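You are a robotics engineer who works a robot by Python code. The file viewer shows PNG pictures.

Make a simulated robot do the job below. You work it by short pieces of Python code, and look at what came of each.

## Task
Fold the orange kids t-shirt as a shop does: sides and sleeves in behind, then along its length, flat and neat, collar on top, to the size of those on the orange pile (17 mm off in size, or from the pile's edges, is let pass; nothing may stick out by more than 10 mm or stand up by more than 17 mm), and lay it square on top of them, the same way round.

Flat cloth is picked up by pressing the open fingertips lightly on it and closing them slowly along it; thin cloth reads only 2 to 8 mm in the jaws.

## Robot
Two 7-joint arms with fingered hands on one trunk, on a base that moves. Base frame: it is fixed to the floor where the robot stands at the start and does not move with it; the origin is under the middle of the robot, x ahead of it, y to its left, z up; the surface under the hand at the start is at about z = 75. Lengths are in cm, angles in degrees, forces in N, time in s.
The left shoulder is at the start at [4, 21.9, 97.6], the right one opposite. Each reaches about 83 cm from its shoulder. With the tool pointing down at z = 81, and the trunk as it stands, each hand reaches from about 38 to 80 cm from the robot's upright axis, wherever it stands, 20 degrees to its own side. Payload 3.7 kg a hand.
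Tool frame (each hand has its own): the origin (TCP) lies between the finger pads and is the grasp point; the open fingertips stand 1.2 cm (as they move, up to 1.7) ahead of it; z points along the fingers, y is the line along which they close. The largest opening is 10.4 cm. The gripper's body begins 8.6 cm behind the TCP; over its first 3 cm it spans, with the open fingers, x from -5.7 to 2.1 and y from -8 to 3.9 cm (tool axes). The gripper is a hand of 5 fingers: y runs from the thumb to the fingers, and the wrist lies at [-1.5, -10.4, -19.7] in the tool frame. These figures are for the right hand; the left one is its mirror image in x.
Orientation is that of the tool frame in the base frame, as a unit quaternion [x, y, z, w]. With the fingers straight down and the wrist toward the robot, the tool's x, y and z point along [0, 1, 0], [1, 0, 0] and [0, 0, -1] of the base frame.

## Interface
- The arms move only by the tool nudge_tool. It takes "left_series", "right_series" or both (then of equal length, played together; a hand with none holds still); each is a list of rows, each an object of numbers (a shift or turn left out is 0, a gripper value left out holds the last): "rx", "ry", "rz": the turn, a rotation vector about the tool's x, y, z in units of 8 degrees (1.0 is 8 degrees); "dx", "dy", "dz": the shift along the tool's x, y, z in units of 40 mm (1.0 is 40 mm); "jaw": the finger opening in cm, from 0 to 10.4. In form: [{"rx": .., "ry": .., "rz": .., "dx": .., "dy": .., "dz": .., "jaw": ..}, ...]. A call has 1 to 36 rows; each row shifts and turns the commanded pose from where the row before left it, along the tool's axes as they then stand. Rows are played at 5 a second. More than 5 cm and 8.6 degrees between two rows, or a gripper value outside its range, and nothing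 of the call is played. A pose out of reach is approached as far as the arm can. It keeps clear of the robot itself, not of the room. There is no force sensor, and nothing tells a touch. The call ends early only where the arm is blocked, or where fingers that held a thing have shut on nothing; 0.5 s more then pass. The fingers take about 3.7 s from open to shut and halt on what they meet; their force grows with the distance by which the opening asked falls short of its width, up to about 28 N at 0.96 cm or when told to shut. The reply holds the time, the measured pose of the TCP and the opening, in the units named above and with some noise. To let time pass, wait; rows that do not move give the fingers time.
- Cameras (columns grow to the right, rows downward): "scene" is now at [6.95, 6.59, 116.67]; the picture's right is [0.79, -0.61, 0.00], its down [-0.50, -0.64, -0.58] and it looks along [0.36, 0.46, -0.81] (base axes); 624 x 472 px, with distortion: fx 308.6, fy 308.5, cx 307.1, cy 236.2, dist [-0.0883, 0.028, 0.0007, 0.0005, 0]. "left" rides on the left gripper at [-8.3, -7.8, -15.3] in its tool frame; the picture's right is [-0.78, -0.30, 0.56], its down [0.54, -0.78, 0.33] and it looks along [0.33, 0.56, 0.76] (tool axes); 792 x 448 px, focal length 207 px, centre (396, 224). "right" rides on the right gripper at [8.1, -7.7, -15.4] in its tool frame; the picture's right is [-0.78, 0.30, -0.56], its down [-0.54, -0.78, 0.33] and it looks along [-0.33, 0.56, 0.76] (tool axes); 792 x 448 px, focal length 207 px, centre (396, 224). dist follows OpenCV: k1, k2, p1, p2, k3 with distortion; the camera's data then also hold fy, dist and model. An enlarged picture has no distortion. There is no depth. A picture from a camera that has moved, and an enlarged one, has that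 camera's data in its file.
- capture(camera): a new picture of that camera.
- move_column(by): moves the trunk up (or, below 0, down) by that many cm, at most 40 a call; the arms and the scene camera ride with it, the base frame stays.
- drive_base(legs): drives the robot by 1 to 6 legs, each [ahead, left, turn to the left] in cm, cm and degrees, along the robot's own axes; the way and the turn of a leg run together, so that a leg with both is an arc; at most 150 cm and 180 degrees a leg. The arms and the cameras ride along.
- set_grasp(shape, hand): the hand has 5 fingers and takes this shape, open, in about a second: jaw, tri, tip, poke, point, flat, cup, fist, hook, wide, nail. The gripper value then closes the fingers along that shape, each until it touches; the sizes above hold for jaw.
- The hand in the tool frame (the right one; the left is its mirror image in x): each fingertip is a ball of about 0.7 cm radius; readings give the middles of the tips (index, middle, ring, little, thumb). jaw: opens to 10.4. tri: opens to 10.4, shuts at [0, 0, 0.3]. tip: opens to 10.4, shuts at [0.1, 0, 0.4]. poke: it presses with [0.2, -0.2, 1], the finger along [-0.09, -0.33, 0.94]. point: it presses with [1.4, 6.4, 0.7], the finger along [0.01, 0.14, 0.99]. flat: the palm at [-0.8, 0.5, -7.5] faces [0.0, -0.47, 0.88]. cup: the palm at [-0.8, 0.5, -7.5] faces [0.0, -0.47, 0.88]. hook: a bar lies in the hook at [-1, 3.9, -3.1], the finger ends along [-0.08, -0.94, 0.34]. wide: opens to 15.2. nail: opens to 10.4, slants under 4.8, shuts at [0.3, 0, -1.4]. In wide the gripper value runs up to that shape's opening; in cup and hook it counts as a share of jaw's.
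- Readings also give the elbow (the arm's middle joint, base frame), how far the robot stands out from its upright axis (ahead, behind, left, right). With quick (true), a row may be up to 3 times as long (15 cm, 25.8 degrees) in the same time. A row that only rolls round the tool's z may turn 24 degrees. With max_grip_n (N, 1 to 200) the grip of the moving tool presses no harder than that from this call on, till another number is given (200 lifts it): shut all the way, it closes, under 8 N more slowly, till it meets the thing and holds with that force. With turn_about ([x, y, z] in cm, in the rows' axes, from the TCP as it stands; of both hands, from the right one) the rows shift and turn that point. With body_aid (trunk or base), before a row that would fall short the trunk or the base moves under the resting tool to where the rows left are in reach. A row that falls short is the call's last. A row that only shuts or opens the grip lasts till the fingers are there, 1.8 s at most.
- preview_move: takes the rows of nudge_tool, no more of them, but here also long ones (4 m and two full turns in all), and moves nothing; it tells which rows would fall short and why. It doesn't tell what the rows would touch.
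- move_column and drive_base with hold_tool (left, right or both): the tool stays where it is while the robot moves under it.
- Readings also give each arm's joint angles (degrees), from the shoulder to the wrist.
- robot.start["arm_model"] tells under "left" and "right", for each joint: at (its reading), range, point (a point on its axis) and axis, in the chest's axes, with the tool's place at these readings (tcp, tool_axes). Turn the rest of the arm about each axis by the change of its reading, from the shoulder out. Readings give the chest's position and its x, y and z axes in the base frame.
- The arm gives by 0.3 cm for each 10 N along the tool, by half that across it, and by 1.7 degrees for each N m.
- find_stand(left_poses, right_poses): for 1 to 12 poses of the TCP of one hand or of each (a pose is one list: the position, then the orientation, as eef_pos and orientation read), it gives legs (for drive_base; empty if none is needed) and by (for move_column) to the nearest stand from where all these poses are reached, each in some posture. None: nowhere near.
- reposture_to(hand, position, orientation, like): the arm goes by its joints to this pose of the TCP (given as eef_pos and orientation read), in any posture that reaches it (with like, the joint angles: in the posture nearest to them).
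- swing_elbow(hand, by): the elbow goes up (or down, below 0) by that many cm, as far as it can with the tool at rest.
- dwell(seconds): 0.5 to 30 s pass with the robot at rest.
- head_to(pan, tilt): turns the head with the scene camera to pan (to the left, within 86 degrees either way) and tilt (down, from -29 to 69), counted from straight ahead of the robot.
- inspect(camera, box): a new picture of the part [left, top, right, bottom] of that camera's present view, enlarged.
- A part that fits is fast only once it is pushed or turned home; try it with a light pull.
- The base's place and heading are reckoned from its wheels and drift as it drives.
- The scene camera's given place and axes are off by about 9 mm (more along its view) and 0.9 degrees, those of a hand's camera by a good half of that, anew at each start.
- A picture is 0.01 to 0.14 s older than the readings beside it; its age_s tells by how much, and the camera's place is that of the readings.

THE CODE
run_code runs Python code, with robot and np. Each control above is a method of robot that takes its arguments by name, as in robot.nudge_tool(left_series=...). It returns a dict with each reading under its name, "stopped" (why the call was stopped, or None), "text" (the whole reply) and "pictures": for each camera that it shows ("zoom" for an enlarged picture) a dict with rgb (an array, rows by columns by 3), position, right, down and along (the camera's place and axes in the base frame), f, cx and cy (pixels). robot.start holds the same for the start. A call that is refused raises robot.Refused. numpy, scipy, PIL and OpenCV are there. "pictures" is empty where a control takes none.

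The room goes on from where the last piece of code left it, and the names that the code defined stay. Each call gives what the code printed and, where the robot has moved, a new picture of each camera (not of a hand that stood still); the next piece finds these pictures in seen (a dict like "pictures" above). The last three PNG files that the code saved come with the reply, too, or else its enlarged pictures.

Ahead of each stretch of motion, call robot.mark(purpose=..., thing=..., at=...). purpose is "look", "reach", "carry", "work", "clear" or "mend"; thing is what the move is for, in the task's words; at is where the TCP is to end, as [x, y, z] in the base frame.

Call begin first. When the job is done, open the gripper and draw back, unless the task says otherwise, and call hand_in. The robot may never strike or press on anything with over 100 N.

Request:
begin()

```text
The code runs in /workdir/runs/start0.
time: 0.0
left_eef_pos: [33.64, 49.16, 102.84]
left_orientation: [0.706, 0.708, -0.001, 0.003]
left_opening: 10.37
left_shape: jaw
left_fingertips: [[-0.61, 5.75, 0.28], [1.08, 5.9, 0.35], [2.83, 5.99, 0.0], [4.27, 5.77, -1.89], [0.04, -5.92, 0.21]]
left_joint angles: [42.0, 108.1, -6.2, 99.3, 107.8, -86.2, 7.1]
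left_elbow: [-1.0, 52.12, 106.12]
right_eef_pos: [42.35, 1.57, 105.08]
right_orientation: [0.706, 0.708, -0.003, -0.005]
right_opening: 10.37
right_shape: jaw
right_fingertips: [[0.66, 5.86, 0.35], [-1.07, 5.93, 0.41], [-2.81, 5.91, -0.01], [-4.28, 5.76, -1.88], [-0.01, -5.88, 0.23]]
right_joint angles: [122.4, 13.9, -75.1, 93.4, -93.2, 103.9, -101.5]
right_elbow: [30.11, -27.72, 114.81]
trunk travel left (down, up): [-21.3, 25.8]
robot x, y, heading: [-0.24, -0.02, -0.1]
stands out: [50.0, 43.0, 59.0, 34.0]
chest position: [0.01, 0.2, 97.54]
chest axes: [[1.0, 0.0, -0.0001], [0.0, 1.0, -0.0022], [0.0001, 0.0022, 1.0]]
head pan, tilt: [52.1, 54.2]
at 0 s; pictures: scene, right, left
```

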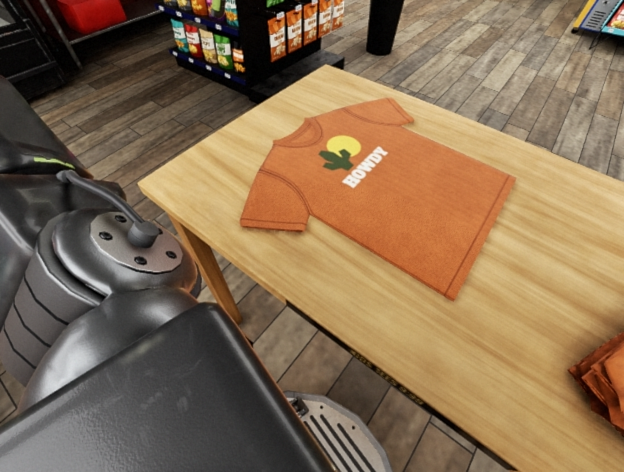

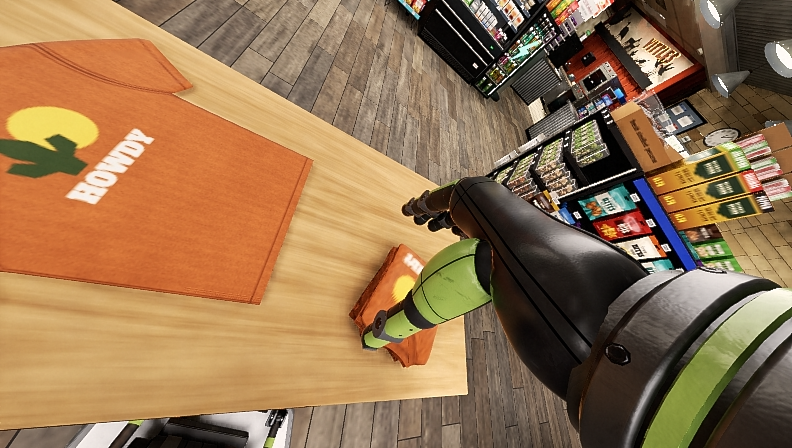

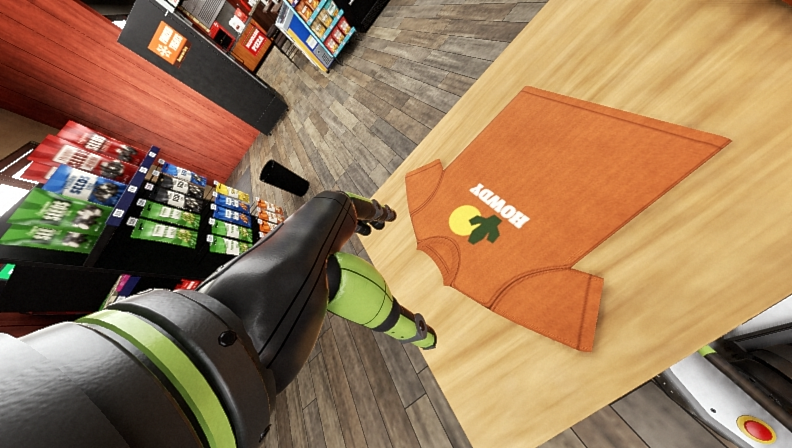

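```python
import json
s=robot.start
for k,v in s.items():
    if k not in('pictures','text'): print(k, v)
for c,p in s['pictures'].items():
    print(c,{k:(v if k!='rgb' else v.shape) for k,v in p.items()})
print([m for m in dir(robot) if not m.startswith('_')])
```

```text
stopped None
time 0.0
left_eef_pos [33.64, 49.16, 102.84]
left_orientation [0.706, 0.708, -0.001, 0.003]
left_opening 10.37
left_shape jaw
left_fingertips [[-0.61, 5.75, 0.28], [1.08, 5.9, 0.35], [2.83, 5.99, 0.0], [4.27, 5.77, -1.89], [0.04, -5.92, 0.21]]
left_joint angles [42.0, 108.1, -6.2, 99.3, 107.8, -86.2, 7.1]
left_elbow [-1.0, 52.12, 106.12]
right_eef_pos [42.35, 1.57, 105.08]
right_orientation [0.706, 0.708, -0.003, -0.005]
right_opening 10.37
right_shape jaw
right_fingertips [[0.66, 5.86, 0.35], [-1.07, 5.93, 0.41], [-2.81, 5.91, -0.01], [-4.28, 5.76, -1.88], [-0.01, -5.88, 0.23]]
right_joint angles [122.4, 13.9, -75.1, 93.4, -93.2, 103.9, -101.5]
right_elbow [30.11, -27.72, 114.81]
trunk travel left (down, up) [-21.3, 25.8]
robot x, y, heading [-0.24, -0.02, -0.1]
stands out [50.0, 43.0, 59.0, 34.0]
chest position [0.01, 0.2, 97.54]
chest axes [[1.0, 0.0, -0.0001], [0.0, 1.0, -0.0022], [0.0001, 0.0022, 1.0]]
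head pan, tilt [52.1, 54.2]
arm_model {'left': {'at': [42.05, 108.14, -6.17, 99.31, 107.78, -86.24, 7.11], 'range': [[-66.0, 170.0], [-23.0, 147.0], [-147.0, 147.0], [2.0, 144.0], [-164.0, 164.0], [-115.0, 115.0], [-172.0, 172.0]], 'point': [[3.99, 14.85, 0.09], [3.99, 21.7, 0.11], [2.0, 30.74, 2.32], [-1.01, 51.9, 8.68], [6.61, 52.64, 14.44], [23.13, 50.21, 25.28], [26.45, 50.21, 20.9]], 'axis': [[0.0, -1.0, -0.0022], [0.7425, -0.0014, 0.6698], [0.2085, -0.9498, -0.2332], [0.5531, 0.3111, -0.7728], [-0.8297, 0.1219, -0.5447], [-0.0972, -0.9925, -0.074], [-0.6029, -0.0005, 0.7978]], 'slides': [False, False, False, False, False, False, False], 'tcp': [33.6, 48.72, 5.57], 'tool_axes': [[-0.0015, 1.0, -0.0005], [1.0, 0.0015, 0.0014], [0.0014, -0.0005, -1.0]]}, 'right': {'at': [122.36, 13.94, -75.08, 93.36, -93.19, 103.9, -101.47], 'range': [[-66.0, 170.0], [-23.0, 147.0], [-147.0, 147.0], [2.0, 144.0], [-164.0, 164.0], [-115.0, 115.0], [-172.0, 172.0]], 'point': [[3.99, -15.27, 0.03], [3.99, -22.12, 0.01], [11.79, -24.43, 4.95], [30.11, -27.93, 17.17], [31.85, -19.4, 21.18], [32.06, -0.49, 27.41], [35.33, -0.46, 22.98]], 'axis': [[0.0, -1.0, -0.0022], [0.5354, 0.0018, -0.8446], [0.8197, -0.242, 0.5191], [-0.5697, -0.2515, 0.7824], [0.0106, 0.9497, 0.313], [-0.7887, 0.2004, -0.5811], [0.5941, 0.0055, -0.8044]], 'slides': [False, False, False, False, False, False, False], 'tcp': [42.31, 1.13, 7.59], 'tool_axes': [[-0.002, 1.0, 0.0054], [1.0, 0.0021, -0.0097], [-0.0097, 0.0054, -0.9999]]}}
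scene {'position': array([  6.95,   6.59, 116.67]), 'right': array([ 0.7891, -0.6143,  0.0012]), 'down': array([-0.4982, -0.6411, -0.5838]), 'along': array([ 0.3594,  0.46  , -0.8119]), 'f': 308.6, 'cx': 307.1, 'cy': 236.2, 'fy': 308.5, 'dist': array([-0.0883,  0.028 ,  0.0007,  0.0005,  0.    ]), 'model': 'radial', 'age_s': 0.027, 'rgb': (472, 624, 3)}
right {'position': array([ 34.81,   9.75, 120.55]), 'right': array([ 0.302 , -0.777 ,  0.5523]), 'down': array([-0.7798, -0.5346, -0.3257]), 'along': array([ 0.5484, -0.3323, -0.7674]), 'f': 207.2, 'cx': 396.0, 'cy': 224.0, 'age_s': 0.036, 'rgb': (448, 792, 3)}
left {'position': array([ 25.69,  40.93, 118.07]), 'right': array([-0.2952, -0.7782, -0.5542]), 'down': array([-0.7766,  0.5333, -0.3353]), 'along': array([ 0.5565,  0.3314, -0.7618]), 'f': 207.2, 'cx': 396.0, 'cy': 224.0, 'age_s': 0.023, 'rgb': (448, 792, 3)}
['Refused', 'start']
at 0 s; pictures: none, as the robot has not moved
```

```python
import cv2
from PIL import Image, ImageDraw
from scipy.spatial.transform import Rotation as Rot
np.set_printoptions(precision=2,suppress=True,linewidth=160)
def K_(p): return np.array([[p['f'],0,p['cx']],[0,p.get('fy',p['f']),p['cy']],[0,0,1.]])
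def proj(p,P):
    P=np.asarray(P,float); d=P-np.asarray(p['position'])
    x=d@np.asarray(p['right']); y=d@np.asarray(p['down']); z=d@np.asarray(p['along'])
    z=np.where(z<1e-3,1e-3,z)
    x=x/z;y=y/z
    if p.get('dist') is not None:
        k1,k2,p1,p2,k3=p['dist']; r2=x*x+y*y; r2c=np.minimum(r2,3)
        f=1+k1*r2c+k2*r2c**2+k3*r2c**3
        x,y=x*f+2*p1*x*y+p2*(r2+2*x*x), y*f+p1*(r2+2*y*y)+2*p2*x*y
    return np.stack([p['f']*x+p['cx'],p.get('fy',p['f'])*y+p['cy']],-1)
def ray(p,uv):
    uv=np.asarray(uv,float).reshape(-1,1,2)
    n=cv2.undistortPoints(uv,K_(p),np.asarray(p['dist']) if p.get('dist') is not None else None).reshape(-1,2)
    d=n[:,:1]*np.asarray(p['right'])+n[:,1:]*np.asarray(p['down'])+np.asarray(p['along'])
    return d/np.linalg.norm(d,axis=1,keepdims=True)
def back(p,uv,z=75.):
    d=ray(p,uv); o=np.asarray(p['position']); t=(z-o[2])/d[:,2]
    return o+d*t[:,None]
def tri(obs):
    A=np.zeros((3,3));b=np.zeros(3)
    for p,uv in obs:
        d=ray(p,[uv])[0];M=np.eye(3)-np.outer(d,d);A+=M;b+=M@np.asarray(p['position'])
    X=np.linalg.solve(A,b)
    return X,[proj(p,X)-uv for p,uv in obs]
def ortho(p,x0=15,x1=95,y0=-55,y1=65,z=75.,s=8,grid=5,name=None):
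    # picture: up = +x, right = -y
    H=int((x1-x0)*s);W=int((y1-y0)*s)
    X=x1-(np.arange(H)+.5)/s;Y=y1-(np.arange(W)+.5)/s
    P=np.stack(np.broadcast_arrays(X[:,None],Y[None,:],z),-1)
    uv=proj(p,P).astype(np.float32)
    im=cv2.remap(np.ascontiguousarray(p['rgb']),uv[...,0],uv[...,1],cv2.INTER_CUBIC)
    if grid:
        ov=im.copy()
        for x in range(int(np.ceil(x0/grid))*grid,int(x1)+1,grid):
            r=int((x1-x)*s);cv2.line(ov,(0,r),(W,r),(0,255,255),1)
        for y in range(int(np.ceil(y0/grid))*grid,int(y1)+1,grid):
            c=int((y1-y)*s);cv2.line(ov,(c,0),(c,H),(0,255,255),1)
        im=cv2.addWeighted(ov,.3,im,.7,0)
        for x in range(int(np.ceil(x0/grid))*grid,int(x1)+1,grid):
            cv2.putText(im,str(x),(2,int((x1-x)*s)-2),0,.4,(255,255,255),1)
        for y in range(int(np.ceil(y0/grid))*grid,int(y1)+1,grid):
            cv2.putText(im,str(y),(int((y1-y)*s)+2,12),0,.4,(255,255,255),1)
    if name: Image.fromarray(im).save(name)
    return im
P0=robot.start['pictures']
robot.mark(purpose='look',thing='orange t-shirt and orange pile',at=[42.35,1.57,105.08])
r=robot.head_to(pan=0,tilt=52)
print(r['text'])
ortho(P0['scene'],name='o_scene.png');ortho(P0['left'],name='o_left.png');ortho(P0['right'],name='o_right.png')
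```

```text
time: 1.6
left_eef_pos: [33.66, 49.13, 102.82]
left_orientation: [0.706, 0.708, -0.001, 0.003]
left_opening: 10.37
left_shape: jaw
left_fingertips: [[-0.61, 5.75, 0.28], [1.08, 5.9, 0.35], [2.83, 5.99, 0.0], [4.27, 5.77, -1.89], [0.04, -5.92, 0.21]]
left_joint angles: [42.0, 108.1, -6.2, 99.3, 107.8, -86.2, 7.2]
left_elbow: [-1.0, 52.12, 106.12]
right_eef_pos: [42.32, 1.58, 105.05]
right_orientation: [0.706, 0.708, -0.004, -0.004]
right_opening: 10.37
right_shape: jaw
right_fingertips: [[0.66, 5.86, 0.35], [-1.07, 5.93, 0.41], [-2.81, 5.91, -0.01], [-4.28, 5.76, -1.88], [-0.01, -5.88, 0.23]]
right_joint angles: [122.4, 13.9, -75.1, 93.4, -93.2, 103.9, -101.4]
right_elbow: [30.11, -27.72, 114.81]
trunk travel left (down, up): [-21.3, 25.8]
robot x, y, heading: [-0.24, -0.02, -0.1]
stands out: [50.0, 43.0, 59.0, 34.0]
chest position: [0.01, 0.2, 97.54]
chest axes: [[1.0, 0.0, -0.0001], [0.0, 1.0, -0.0021], [0.0001, 0.0021, 1.0]]
head pan, tilt: [0.0, 52.0]
at 2 s; pictures: scene, o_scene.png, o_left.png, o_right.png
```

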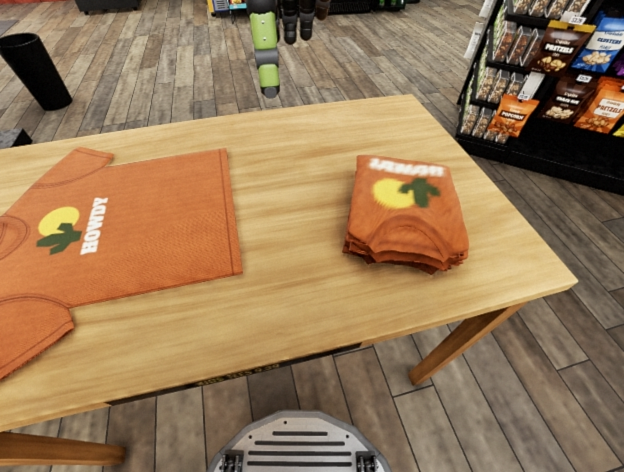

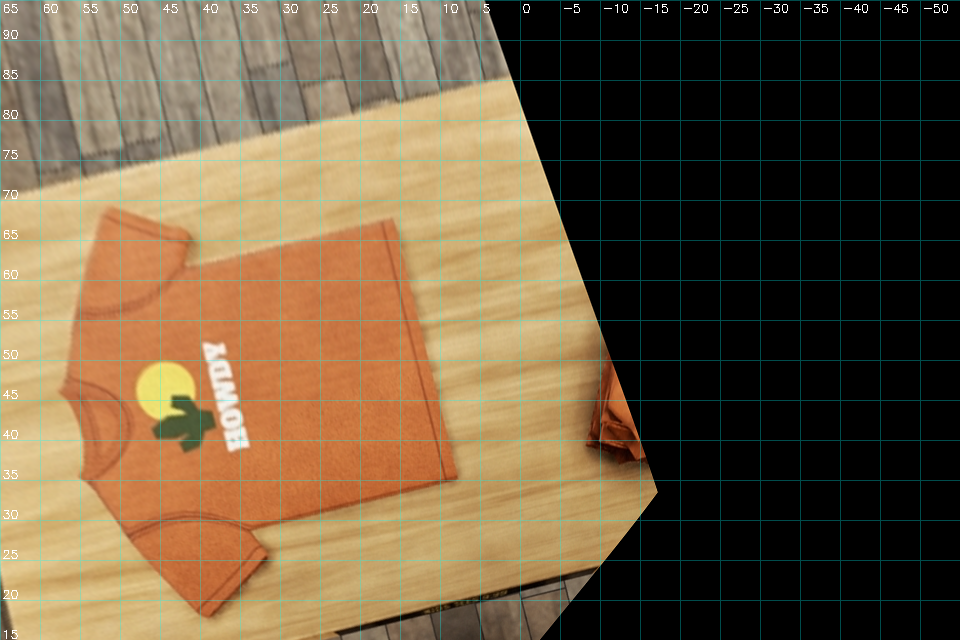

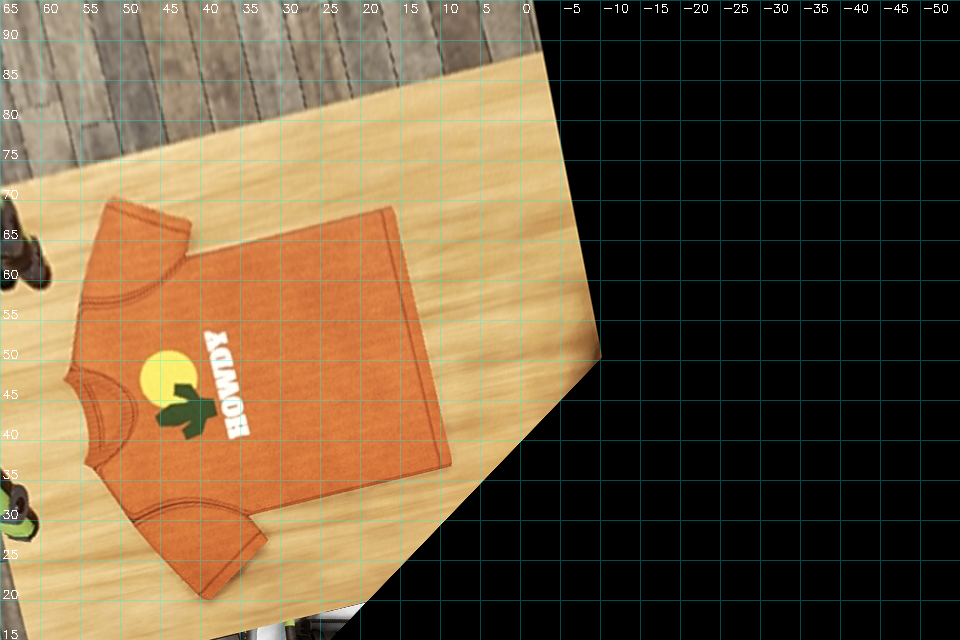

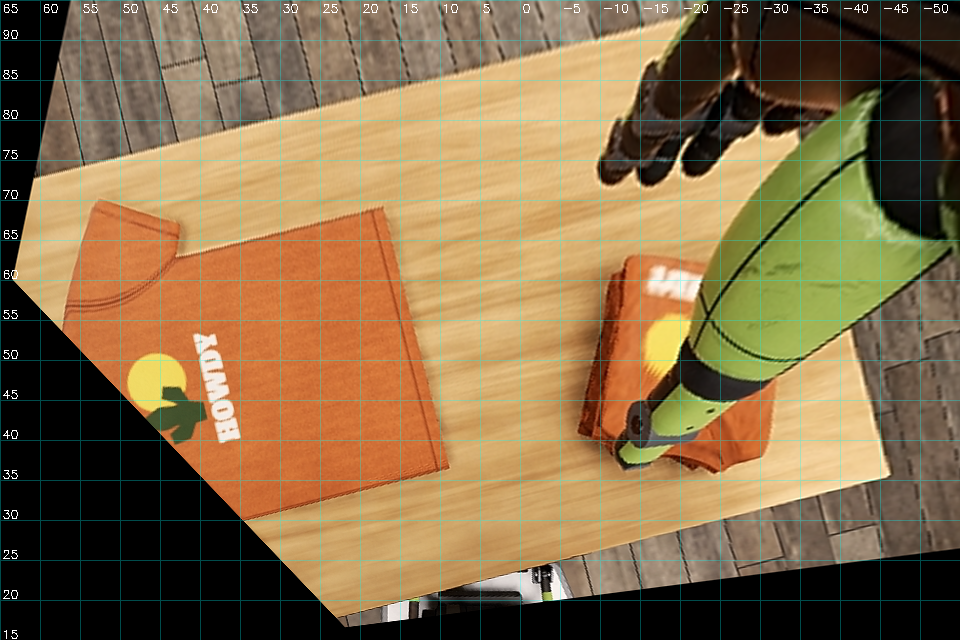

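```python
S1=seen['scene']
print({k:v for k,v in S1.items() if k!='rgb'})
z1=robot.inspect(camera='scene',box=[320,135,490,290])['pictures']['zoom']
print({k:(v if k!='rgb' else v.shape) for k,v in z1.items()})
Image.fromarray(z1['rgb']).save('z1.png')
z2=robot.inspect(camera='right',box=[335,230,475,380])['pictures']['zoom']
Image.fromarray(z2['rgb']).save('z2.png')
ortho(S1,name='o_scene.png');
```

```text
{'position': array([ 10.31,   0.25, 117.  ]), 'right': array([ 0., -1.,  0.]), 'down': array([-0.79, -0.  , -0.62]), 'along': array([ 0.62, -0.  , -0.79]), 'f': 308.6, 'cx': 307.1, 'cy': 236.2, 'fy': 308.5, 'dist': array([-0.09,  0.03,  0.  ,  0.  ,  0.  ]), 'model': 'radial', 'age_s': 0.042}
{'position': array([ 10.31,   0.25, 117.  ]), 'right': array([ 0., -1.,  0.]), 'down': array([-0.79, -0.  , -0.62]), 'along': array([ 0.62, -0.  , -0.79]), 'f': 905.0, 'cx': 14.7, 'cy': 308.5, 'age_s': 0.042, 'rgb': (471, 624, 3)}
at 2 s; pictures: z1.png, z2.png, o_scene.png
```

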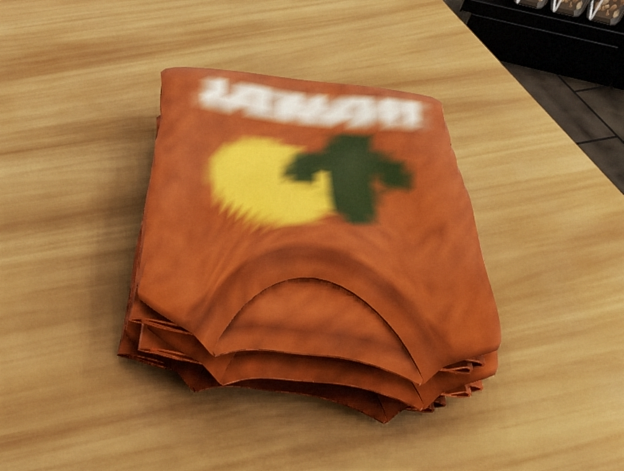

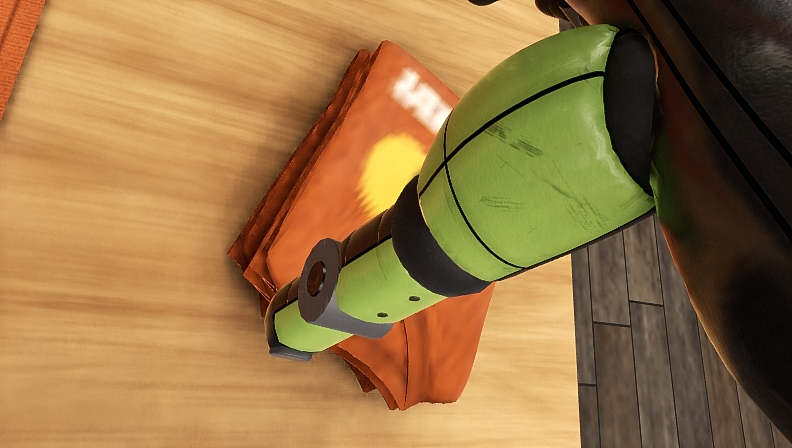

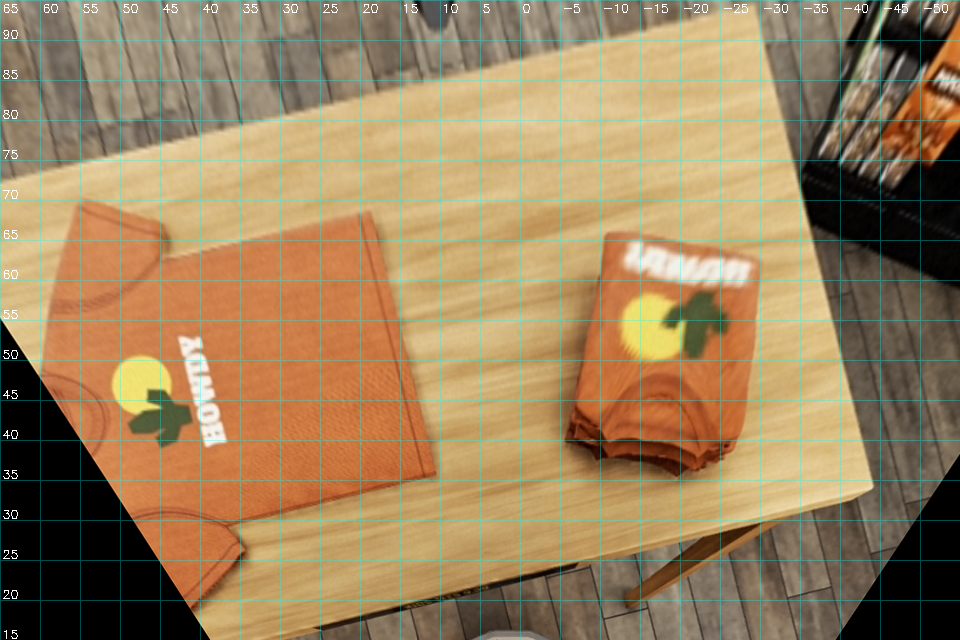

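```python
def zoom(cam,box,name=None):
    z=robot.inspect(camera=cam,box=[int(b) for b in box])['pictures']['zoom']
    if name: Image.fromarray(z['rgb']).save(name)
    return z
za=zoom('right',[200,215,340,315],'za.png')
zb=zoom('left',[390,205,530,315],'zb.png')
zc=zoom('left',[490,245,650,365],'zc.png')
S2=robot.capture(camera='scene')['pictures']['scene']
print(np.abs(S2['rgb'].astype(float)-S1['rgb']).mean(), S2['position'],S2['along'])
print(cv2.phaseCorrelate(S1['rgb'].mean(2),S2['rgb'].mean(2)))
```

```text
1.5513205309285818 [ 10.31   0.25 117.  ] [ 0.62 -0.   -0.79]
((0.5000342721870084, 0.004636086802861428), 0.9976472697188321)
at 2 s; pictures: za.png, zb.png, zc.png
```

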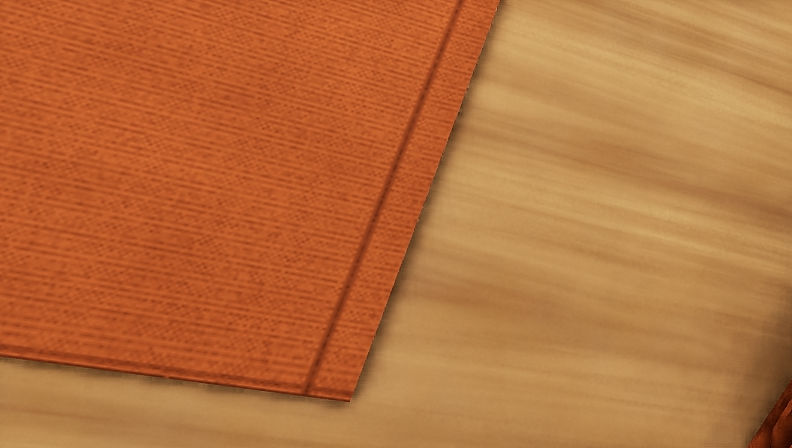

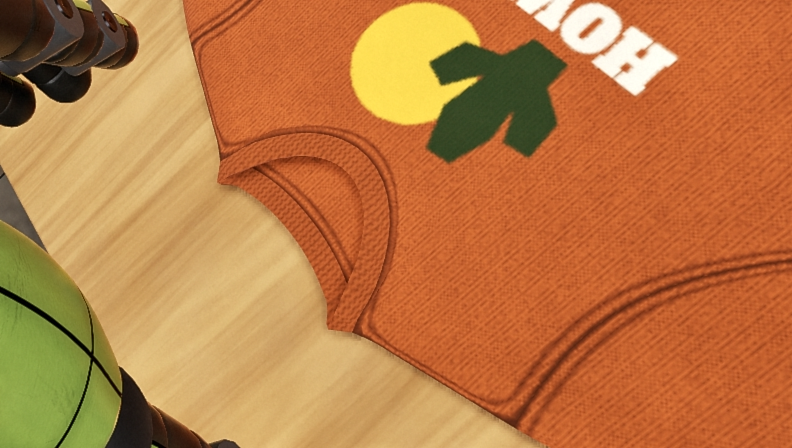

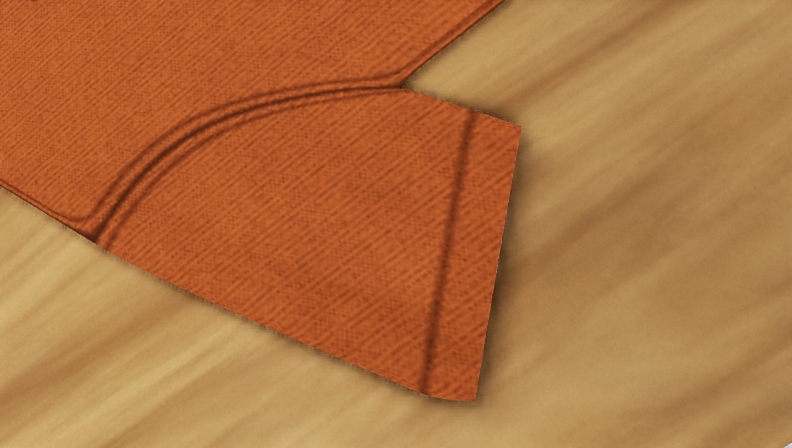

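```python
def sheet(items,name,half=22,cols=5,size=260):
    # items: (label,cam or picture,u,v); returns zoom pics
    tiles=[];zs={}
    for lab,cam,u,v in items:
        if isinstance(cam,str):
            z=zoom(cam,[u-half*1.6,v-half*1.6,u+half*1.6,v+half*1.6]); base=CUR[cam]
        else: z=cam;base=cam
        # resample in base pixel coords
        g=(np.arange(size)+.5)/size*2*half-half
        U,V=np.meshgrid(u+g,v+g)
        d=ray(base,np.stack([U,V],-1).reshape(-1,2))
        uv=proj(z,np.asarray(z['position'])+d*50).reshape(size,size,2).astype(np.float32)
        t=cv2.remap(np.ascontiguousarray(z['rgb']),uv[...,0],uv[...,1],cv2.INTER_CUBIC)
        ov=t.copy()
        for k in range(-half+half%5,half+1,5):
            c=int((k+half)/(2*half)*size)
            col=(0,255,255) if k else (255,255,255)
            cv2.line(ov,(c,0),(c,size),col,1);cv2.line(ov,(0,c),(size,c),col,1)
        t=cv2.addWeighted(ov,.3,t,.7,0)
        cv2.putText(t,f'{lab} {u},{v}',(3,14),0,.5,(255,255,255),1)
        tiles.append(t)
    while len(tiles)%cols: tiles.append(np.zeros_like(tiles[0]))
    Image.fromarray(np.vstack([np.hstack(tiles[i:i+cols]) for i in range(0,len(tiles),cols)])).save(name)
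CUR={'left':P0['left'],'right':P0['right'],'scene':S2}
sheet([('HN','left',732,140),('HF','left',526,86),('AN','left',571,268),('AF','left',444,169),('CN','left',604,277),('TN','left',592,351),('CF','left',440,159),('TF','left',405,175),('NN','left',445,286),('NF','left',418,250)],'k1.png',half=10)
sheet([('HN','right',260,304),('HF','right',313,160),('AF','right',172,93),('CF','right',193,87),('TF','right',148,39),('T1','right',467,394),
('HN','scene',242,274),('HF','scene',227,149),('AN','scene',69,308),('AF','scene',106,166),('CN','scene',75,326),('CF','scene',114,154),('TF','scene',79,148),('T1','scene',577,281),('T2','scene',413,95)],'k2.png',half=10)
s0=P0['scene']
sheet([('HN',s0,454,300),('HF',s0,516,178),('AN',s0,310,214),('AF',s0,402,125),('CN',s0,304,231),('TN',s0,240,226),('CF',s0,414,121),('TF',s0,391,98),('NN',s0,274,141),('NF',s0,306,118),('T3',s0,327,65),('T4',s0,138,182)],'k3.png',half=10,cols=4)
```

```text
at 2 s; pictures: k1.png, k2.png, k3.png
```

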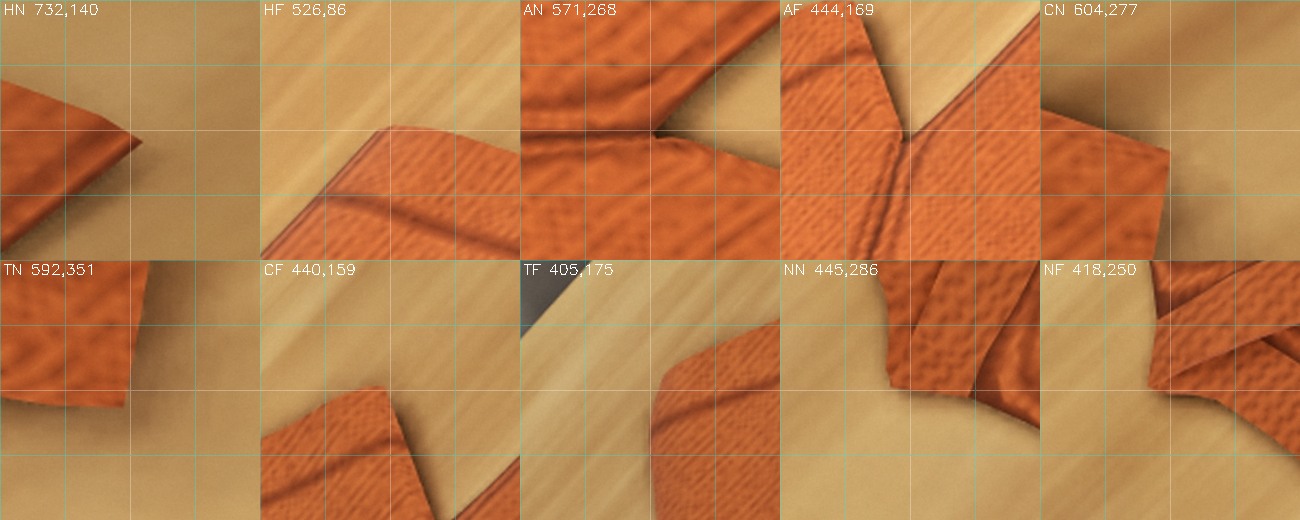

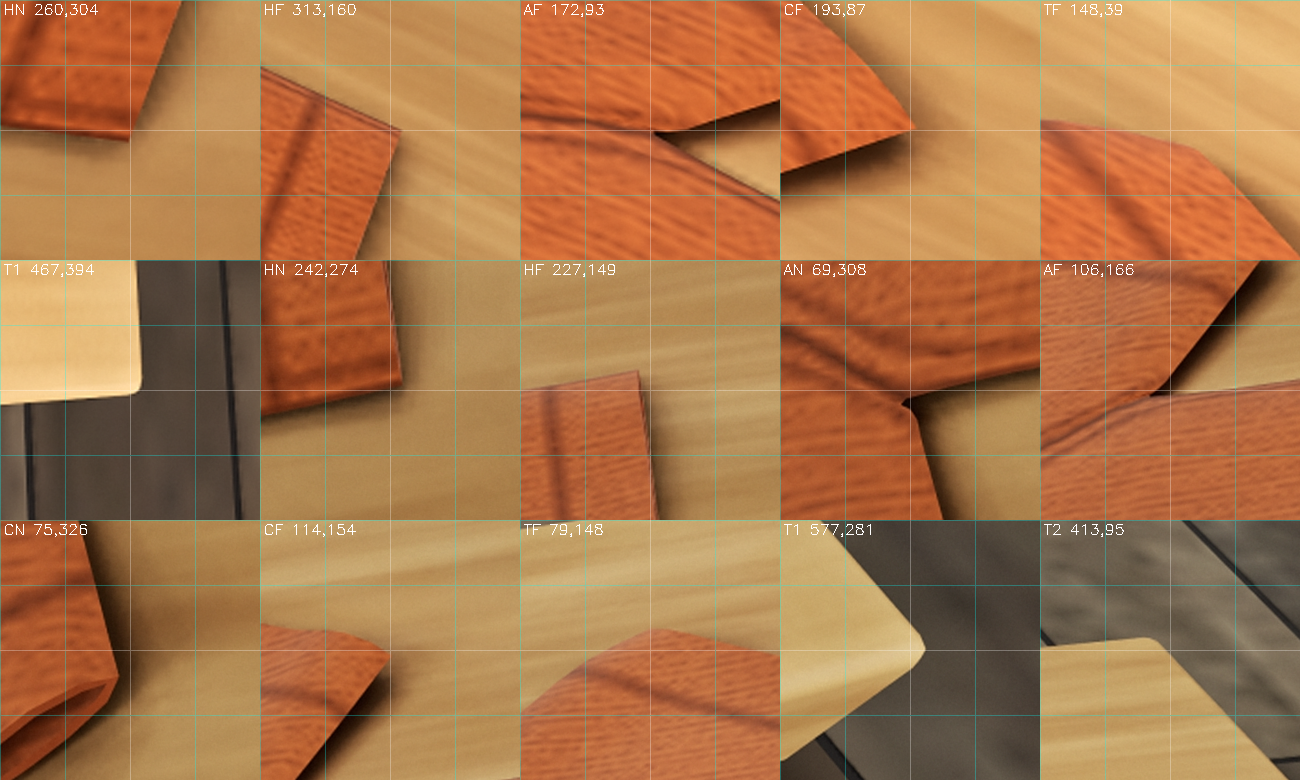

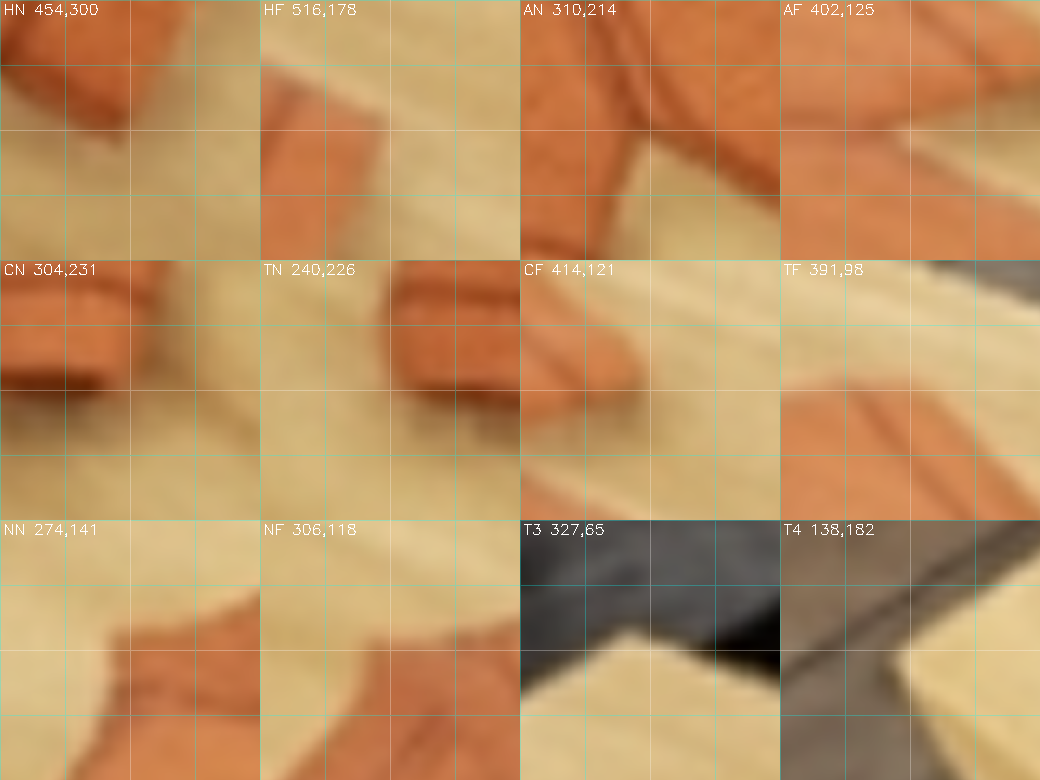

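```python
from scipy.optimize import least_squares
OBS=[]
def add(cam,p,d):
    for k,uv in d.items(): OBS.append((cam,p,k,np.array(uv,float)))
add('left',P0['left'],dict(HN=(733,140.85),HF=(525.4,85.85),AN=(571.4,268.2),AF=(443.7,169.6),CN=(604,278.7),TN=(591.5,352.2),CF=(439.6,158.8),TF=(406,173.8),NN=(443.5,285.8),NF=(416.3,249.7)))
add('right',P0['right'],dict(HN=(259.9,304.8),HF=(313.9,160.1),AF=(172.2,93.15),CF=(193.5,86.8),TF=(150.1,40.5),T1=(467.9,394.2)))
add('scene',S2,dict(HN=(242.9,273.5),HF=(226.2,147.5),AN=(68.4,309),AF=(104.5,166.4),CN=(74.1,328),CF=(114,154.4),TF=(79.8,146.3),T1=(578.2,280.6),T2=(411.8,93.9)))
add('scene',P0['scene'],dict(HN=(453.4,300.4),HF=(515.6,177.2),AN=(309.4,214.2),AF=(400.5,125.2),CN=(303.6,230.2),CF=(413.4,119.6),TF=(391.4,97.2),NN=(272.6,139.6),NF=(304.5,117.4),T3=(326.8,63.4),T4=(136.5,182.6)))
def corr(p,c):
    R=np.stack([p['right'],p['down'],p['along']],1)
    R2=R@Rot.from_rotvec(np.radians(c[3:])).as_matrix()
    q=dict(p);q['position']=np.asarray(p['position'])+R@c[:3];q['right'],q['down'],q['along']=R2.T
    return q
def bundle(OBS,zprior=(75,.7),extra=None,verbose=True):
    names=sorted({o[2] for o in OBS});cams=['scene','left','right']
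    X0=[]
    for n in names:
        o=[o for o in OBS if o[2]==n][0];X0.append(back(o[1],[o[3]],75.3)[0])
    def un(x): return {c:x[6*i:6*i+6] for i,c in enumerate(cams)},x[18],dict(zip(names,x[19:].reshape(-1,3)))
    def res(x):
        C,zt,X=un(x);r=[]
        for cam,p,k,uv in OBS: r+=list((proj(corr(p,C[cam]),X[k])-uv)/.6)
        r+=list(C['scene']/[.6,.6,1.2,.7,.7,.7])+list(C['left']/[.4,.4,.6,.45,.45,.45])+list(C['right']/[.4,.4,.6,.45,.45,.45])
        r.append((zt-zprior[0])/zprior[1])
        for k in names:
            if k[0]=='T' and k[1].isdigit(): r.append((X[k][2]-zt)/.1)
            elif k in('HN','HF','AN','AF','NN','NF'): r.append((X[k][2]-zt-.3)/.2)
            elif k in('CN','CF','TN','TF'): r.append((X[k][2]-zt-.6)/.4)
        if extra: r+=extra(C,zt,X)
        return np.array(r)
    s=least_squares(res,np.r_[np.zeros(18),75,np.ravel(X0)],loss='soft_l1')
    C,zt,X=un(s.x)
    sd=np.sqrt(np.diag(np.linalg.inv(s.jac.T@s.jac)))
    if verbose:
        print('cost',s.cost,'zt',zt,sd[18]);print(C)
        for i,k in enumerate(names): print(k,X[k],sd[19+3*i:22+3*i])
    return C,zt,X
CAL,ZT,KP=bundle(OBS)
for cam,p,k,uv in OBS: print(cam,k,proj(corr(p,CAL[cam]),KP[k])-uv,end='; ')
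```

```text
cost 9.495555461971588 zt 75.18199542274088 0.5535267953015729
{'scene': array([ 1.21, -1.05,  1.86,  0.13,  0.26, -0.34]), 'left': array([-0.09, -0.3 , -0.22, -0.36, -0.02, -0.29]), 'right': array([-0.15,  0.1 ,  1.03,  0.01, -0.07,  0.22])}
AF [62.6  41.73 75.55] [0.63 0.46 0.57]
AN [30.39 33.72 75.42] [0.33 0.3  0.56]
CF [66.36 41.05 75.77] [0.68 0.47 0.58]
CN [27.44 31.36 75.64] [0.3  0.28 0.56]
HF [68.68 16.52 75.56] [0.64 0.36 0.57]
HN [36.88  8.53 75.44] [0.33 0.2  0.57]
NF [47.14 56.93 75.47] [0.55 0.56 0.58]
NN [36.75 54.35 75.53] [0.45 0.51 0.58]
T1 [ 35.81 -45.01  75.19] [0.36 0.49 0.56]
T2 [ 95.17 -30.29  75.18] [1.   0.64 0.56]
T3 [69.18 75.17 75.18] [0.9  0.9  0.56]
T4 [ 9.23 60.1  75.18] [0.37 0.57 0.56]
TF [69.71 50.93 75.63] [0.76 0.58 0.59]
TN [19.93 38.61 75.78] [0.31 0.33 0.68]
left HN [-0.02 -0.34]; left HF [0.09 0.67]; left AN [0.13 0.07]; left AF [-0.2   0.18]; left CN [0.01 0.04]; left TN [0. 0.]; left CF [-0.12 -0.08]; left TF [ 0.07 -0.27]; left NN [-0.1  -0.02]; left NF [ 0.03 -0.12]; right HN [-0.05  0.08]; right HF [ 0.09 -0.08]; right AF [0.13 0.28]; right CF [-0.28 -0.12]; right TF [ 0.15 -0.09]; right T1 [-0.14 -0.06]; scene HN [ 0.35 -0.04]; scene HF [0.03 0.1 ]; scene AN [ 0.23 -0.09]; scene AF [-0.06 -0.1 ]; scene CN [-0.11  0.06]; scene CF [ 0.02 -0.01]; scene TF [-0.7   0.19]; scene T1 [0.07 0.  ]; scene T2 [ 0. -0.]; scene HN [-0.59 -0.15]; scene HF [ 0.28 -0.13]; scene AN [-0.26 -0.38]; scene AF [-0.08 -0.11]; scene CN [ 0.23 -0.01]; scene CF [0.43 0.5 ]; scene TF [0.11 0.2 ]; scene NN [0.   0.16]; scene NF [-0.11 -0.01]; scene T3 [ 0. -0.]; scene T4 [0. 0.];
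at 2 s; pictures: none, as the robot has not moved
```

```python
def cp(cam,p): return corr(p,CAL[cam])
a=cp('scene',z1);b=cp('right',z2)
for n,u1,u2 in [('farleft top',(163,70),(384,41)),('nearright top',(499,346),(457,402)),('neck right top',(421,384),(404,409)),('nearleft bottom',(118,354),(227,253)),('nearleft top',(138,296),(267,262)),('neck right bottom',(385,423),(364,392)),('neck right mid',(417,410),(391,409))]:
    print(n,*tri([(a,np.array(u1)),(b,np.array(u2))]))
ortho(a,30,68,-35,0,z=79.5,s=20,grid=2,name='p1.png')
ortho(b,30,68,-35,0,z=79.5,s=20,grid=2,name='p2.png')
# shirt frame
hm=(KP['HN']+KP['HF'])[:2]/2; nm=(KP['NN']+KP['NF'])[:2]/2
eu=(hm-nm)/np.linalg.norm(hm-nm); ev=np.array([-eu[1],eu[0]])
print(nm,eu,ev,np.degrees(np.arctan2(ev[1],ev[0])))
for k in KP: print(k,(KP[k][:2]-nm)@eu,(KP[k][:2]-nm)@ev)
```

```text
farleft top [ 59.01 -10.39  80.86] [array([-1.17,  0.89]), array([ 1.09, -0.01])]
nearright top [ 37.8  -24.53  81.02] [array([-0.06,  0.08]), array([0.08, 0.02])]
neck right top [ 36.26 -20.8   80.15] [array([ 2.72, -1.62]), array([-2.17, -0.07])]
nearleft bottom [41.08 -6.94 75.48] [array([-0.31,  0.19]), array([ 0.27, -0.02])]
nearleft top [40.77 -7.45 81.03] [array([ 1.25, -0.72]), array([-1.19, -0.01])]
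neck right bottom [ 36.47 -20.37  76.04] [array([ 0.15, -0.05]), array([-0.1 ,  0.01])]
neck right mid [ 36.04 -21.26  78.16] [array([ 2.6 , -1.52]), array([-2.06, -0.05])]
[41.95 55.64] [ 0.24 -0.97] [0.97 0.24] 14.10236118800297
AF 18.522757505238484 16.64576927168115
AN 18.44165274286427 -16.552540847565968
CF 20.10144416581683 20.120567170325902
CN 20.010639994670846 -19.981563536589352
HF 44.455909656979834 16.39172730423938
HN 44.45437061194617 -16.391727304239385
NF 0.015474619878958805 5.3556380330658975
NN -0.01547461987895369 -5.3556380330659055
T1 96.12605715371113 -30.47100224628893
T2 96.31101303899933 30.683227352108467
T3 -12.303530561515702 31.17117342331653
T4 -12.29824458721133 -30.639994494272365
TF 11.330212636693448 25.775749307484343
TN 11.149844642384284 -25.497217263246863
at 2 s; pictures: p1.png, p2.png
```

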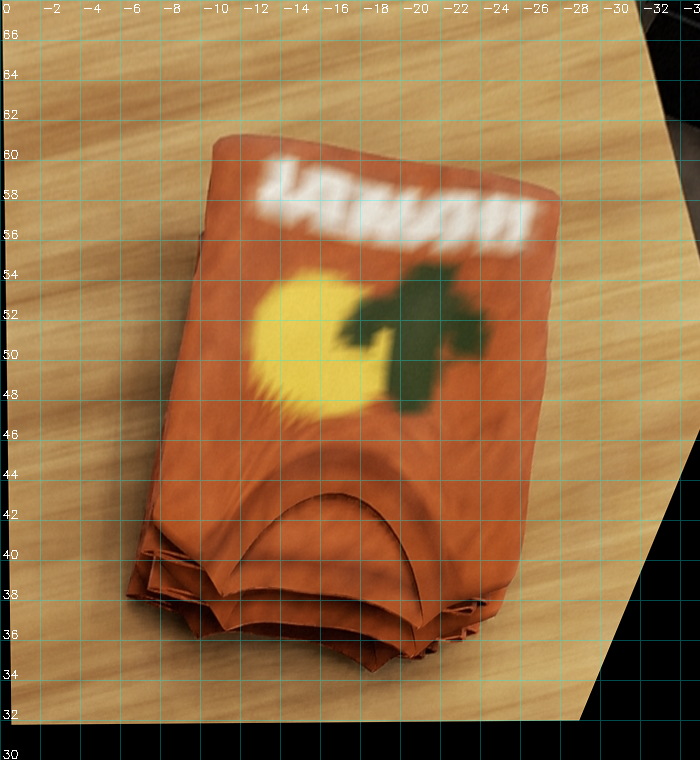

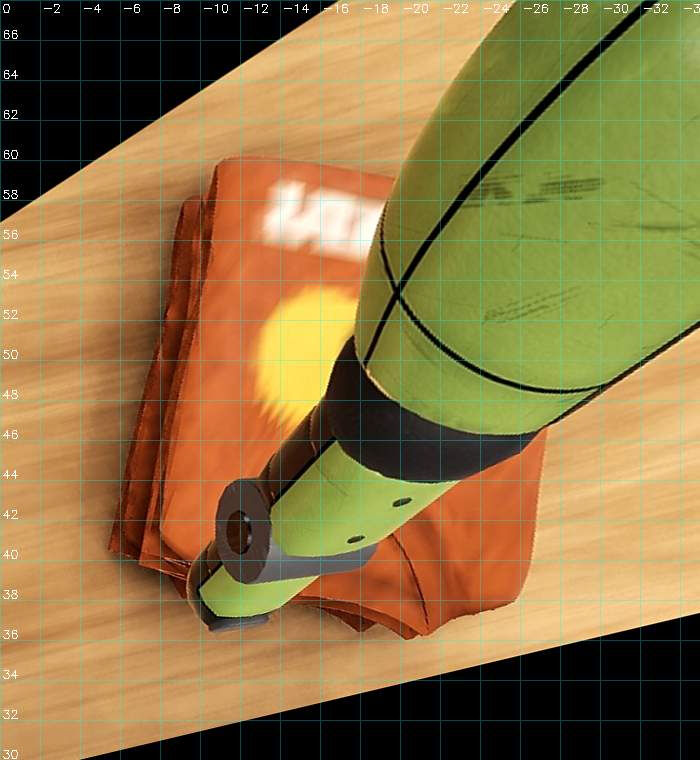

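```python
import time
AM=robot.start['arm_model']
def fk(side,q):
    m=AM[side];R=np.eye(3);t=np.zeros(3);pts=[]
    for a0,qq,p,ax in zip(m['at'],q,m['point'],m['axis']):
        p=np.array(p);ax=np.array(ax);ax=ax/np.linalg.norm(ax)
        pts.append(R@p+t)
        Ri=Rot.from_rotvec(ax*np.radians(qq-a0)).as_matrix()
        t=R@(p-Ri@p)+t;R=R@Ri
    return R@np.array(m['tcp'])+t,R@np.array(m['tool_axes']).T,pts
def ik(side,p,Rm,q0,w=0.002):
    m=AM[side];lo,hi=np.array(m['range']).T
    def res(q):
        pp,RR,_=fk(side,q)
        return np.r_[pp-p,Rot.from_matrix(Rm.T@RR).as_rotvec()*30,w*(q-q0)]
    s=least_squares(res,np.clip(q0,lo+1,hi-1),bounds=(lo,hi))
    return s.x,np.linalg.norm(s.fun[:6])
R0=np.array([[0,1,0],[1,0,0],[0,0,-1.]]).T
def TR(yaw,pitch=0,roll=0):
    # yaw: heading of tool y; pitch>0: fingertips point forward (along tool y); roll>0: fingertips point to the left
    return Rot.from_euler('z',yaw,degrees=True).as_matrix()@Rot.from_euler('x',roll,degrees=True).as_matrix()@Rot.from_euler('y',-pitch,degrees=True).as_matrix()@R0
def Q(Rm): return list(Rot.from_matrix(Rm).as_quat())
def SW(u,v,z): return np.r_[nm+u*eu+v*ev,z]
YAW=14.1
print(TR(0,20,0)[:,2],TR(0,0,20)[:,2])
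for s_ in('left','right'):
    _,_,pts=fk(s_,AM[s_]['at']);print(np.linalg.norm(pts[3]-pts[1]),np.linalg.norm(pts[5]-pts[3]))
L=[list(SW(5,9,76))+Q(TR(YAW)),list(SW(5,14,76))+Q(TR(YAW)),list(SW(5,-8,95))+Q(TR(YAW)),list(SW(5,-9,76))+Q(TR(YAW))]
Rr=[list(SW(42,9,76))+Q(TR(YAW)),list(SW(42,14,76))+Q(TR(YAW)),list(SW(42,-8,95))+Q(TR(YAW)),list(SW(42,-9,76))+Q(TR(YAW))]
print(robot.find_stand(left_poses=L,right_poses=Rr))
print(robot.find_stand(left_poses=[list(SW(23,7.5,76))+Q(TR(YAW-90,0,-15))],right_poses=[list(SW(23,-7.5,76))+Q(TR(YAW-90,0,15))]))
```

```text
[ 0.34  0.   -0.94] [ 0.    0.34 -0.94]
31.788125141316527 29.345454503210544
31.78798672454737 29.353257059481493
{'stopped': None, 'text': 'legs: [[7.5, 7.5, 0.0], [0.0, 0.0, 15.0]]\nby: 0.0', 'legs': [[7.5, 7.5, 0.0], [0.0, 0.0, 15.0]], 'by': 0.0, 'pictures': {}}
{'stopped': None, 'text': 'legs: [[7.5, 22.5, 0.0]]\nby: 0.0', 'legs': [[7.5, 22.5, 0.0]], 'by': 0.0, 'pictures': {}}
at 2 s; pictures: scene
```

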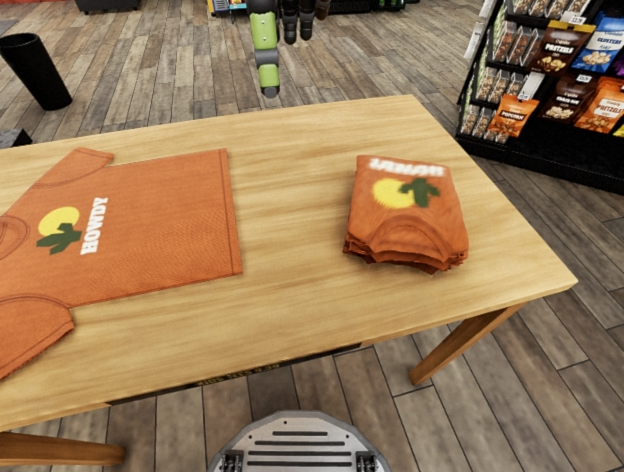

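```python
def to_chest(p,Rm,base,h):
    Rz=Rot.from_euler('z',base[2],degrees=True).as_matrix()
    return Rz.T@(p-np.array([base[0],base[1],97.54+h])),Rz.T@Rm
def best_ik(side,p,Rm,n=25,seed=0):
    rng=np.random.default_rng(seed);lo,hi=np.array(AM[side]['range']).T;out=[]
    for i in range(n):
        q,e=ik(side,p,Rm,rng.uniform(lo,hi),w=0.0002)
        if e<.2: out.append((np.minimum(q-lo,hi-q).min(),q,fk(side,q)[2][3]))
    out.sort(key=lambda a:-a[0]);return out
b=SW(23.5,-54,0);base=[b[0],b[1],YAW];print(base)
for h in(0,12):
    print('h',h)
    for side,u in(('left',5),('right',42)):
        q=np.array(AM[side]['at'],float)
        p0,R0_,_=fk(side,q)
        keys=[(9,80),(9,76),(-8,95),(15,76),(-4,76),(13,95)]
        for v,z in keys:
            p,Rm=to_chest(SW(u,v,z),TR(YAW),base,h)
            for t in np.linspace(0,1,8)[1:]:
                q,e=ik(side,p0+(p-p0)*t,Rm,q,w=.01)
            p0=p;print(side,v,z,q.round(0),round(e,2),fk(side,q)[2][3].round(0))
    for side,v,ro in(('left',12,-15),('right',-3,15)):
        p,Rm=to_chest(SW(23,v,76),TR(YAW-90,0,ro),base,h)
        o=best_ik(side,p,Rm)
        for a_ in o[:3]: print('  step3',side,round(a_[0]),a_[1].round(0),a_[2].round(0))
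```

```text
[np.float64(-4.70082321083558), np.float64(19.6910855297417), 14.1]
h 0
left 9 80 [-66. 147.  55.  84.  81. -47.  58.] 0.61 [30. 38. 10.]
left 9 76 [-66. 147.  49.  87.  77. -40.  65.] 1.79 [30. 38. 10.]
left -8 95 [-35. 133.  57. 116.  93. -67.  65.] 0.0 [18. 44. 18.]
left 15 76 [-66. 147.  47.  81.  82. -35.  57.] 5.94 [30. 38. 10.]
left -4 76 [-59. 137.  47. 116.  60. -52.  86.] 0.0 [26. 42. 11.]
left 13 95 [-66. 147.  79.  70.  85. -66.  39.] 2.78 [29. 37. 11.]
right 9 80 [  93.   37.  -90.   82. -116.   66. -129.] 0.0 [ 31. -39.   1.]
right 9 76 [  89.   37.  -92.   82. -119.   63. -127.] 0.0 [ 31. -39.  -1.]
right -8 95 [ 111.   51.  -81.  115. -100.   91. -116.] 0.0 [ 24. -45.   8.]
right 15 76 [  88.   27.  -90.   61. -114.   58. -139.] 0.01 [ 33. -35.  -1.]
right -4 76 [  89.   51.  -92.  116. -127.   73. -109.] 0.0 [ 25. -46.  -0.]
right 13 95 [ 105.   25.  -83.   58. -106.   77. -147.] 0.01 [ 32. -34.   8.]
  step3 right 11 [ 102.   -9. -113.   70.  -92.  104.  -11.] [ 34. -15.   6.]
  step3 right 4 [ 112.  -15. -128.   70.  104.  -92.  168.] [ 33. -13.  10.]
  step3 right 0 [  92.   -6.  -99.   70.   72. -115.  167.] [ 35. -17.   1.]
h 12
left 9 80 [-66. 147.  37.  92.  63. -29.  81.] 5.42 [30. 38. 10.]
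left 9 76 [-66. 147.  33.  94.  55. -26.  90.] 7.77 [30. 38. 10.]
left -8 95 [-41. 137.  41. 124.  73. -52.  84.] 0.0 [21. 42. 17.]
left 15 76 [-66. 147.  33.  88.  62. -22.  81.] 11.52 [30. 38. 10.]
left -4 76 [-66. 147.  30. 112.  36. -39. 113.] 1.8 [29. 38. 10.]
left 13 95 [-66. 147.  59.  77.  86. -48.  50.] 2.79 [30. 38. 10.]
right 9 80 [  83.   35.  -97.   79. -125.   54. -122.] 0.01 [ 31. -39.  -4.]
right 9 76 [  79.   34.  -98.   76. -129.   51. -120.] 0.0 [ 31. -38.  -6.]
right -8 95 [  99.   55.  -90.  124. -116.   81. -108.] 0.0 [ 24. -47.   3.]
right 15 76 [  78.   23.  -95.   53. -119.   46. -136.] 0.02 [ 33. -33.  -6.]
right -4 76 [  75.   49.  -98.  110. -144.   63. -102.] 0.0 [ 26. -45.  -6.]
right 13 95 [  94.   30.  -87.   68. -112.   67. -138.] 0.01 [ 32. -36.   2.]
  step3 right 10 [  80.   -9. -107.   62. -114.  105.  -11.] [ 34. -15.  -6.]
  step3 right 0 [  93.  -16. -129.   62.   90.  -90.  172.] [ 34. -12.   0.]
  step3 right 0 [  68.   -8.  -88.   62. -137.  115.  -19.] [ 33. -16. -11.]
at 2 s; pictures: none, as the robot has not moved
```

```python
ST=None
def upd(r):
    global ST
    if 'left_eef_pos' in r: ST=r
    return r
def brief(r=None):
    r=r or ST
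    print('t',r['time'],'stopped',r['stopped'],'base',r['robot x, y, heading'],'chest',r['chest position'])
    for s in('left','right'):
        Rm=Rot.from_quat(r[s+'_orientation']).as_matrix()
        print(s,r[s+'_eef_pos'],'y',Rm[:,1],'z',Rm[:,2],'open',r[s+'_opening'],'q',r[s+'_joint angles'],'elbow',r[s+'_elbow'])
        print('   tips',r[s+'_fingertips'])
robot.mark(purpose='reach',thing='orange t-shirt, far side',at=list(SW(5,9,76)))
d=np.array(base[:2])-np.array([-0.24,-0.02]);th=np.radians(14.2)
hd=np.radians(-0.1)+th/2;k=(th/2)/np.sin(th/2)
leg=[k*(d[0]*np.cos(hd)+d[1]*np.sin(hd)),k*(-d[0]*np.sin(hd)+d[1]*np.cos(hd)),14.2];print(leg)
r=upd(robot.drive_base(legs=[[float(x) for x in leg]]));brief();print(r['pictures'].keys())
```

```text
[np.float64(-2.030588744750444), np.float64(20.15935379806505), 14.2]
t 4.0 stopped None base [-4.31, 20.22, 13.1] chest [-4.42, 20.07, 97.56]
left [17.18, 75.34, 102.85] y [0.97 0.23 0.  ] z [ 0.   -0.01 -1.  ] open 10.37 q [42.0, 108.1, -6.1, 99.4, 107.8, -86.2, 7.2] elbow [-17.19, 70.38, 106.1]
   tips [[-0.61, 5.75, 0.28], [1.08, 5.9, 0.35], [2.83, 5.99, 0.0], [4.27, 5.77, -1.89], [0.04, -5.92, 0.21]]
right [36.48, 31.04, 105.08] y [ 0.97  0.23 -0.01] z [-0.01 -0.   -1.  ] open 10.37 q [122.4, 13.9, -75.1, 93.3, -93.2, 103.9, -101.5] elbow [31.2, -0.19, 114.81]
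   tips [[0.66, 5.86, 0.35], [-1.07, 5.93, 0.41], [-2.81, 5.91, -0.01], [-4.28, 5.76, -1.88], [-0.01, -5.88, 0.23]]
dict_keys([])
at 4 s; pictures: scene, right, left
```

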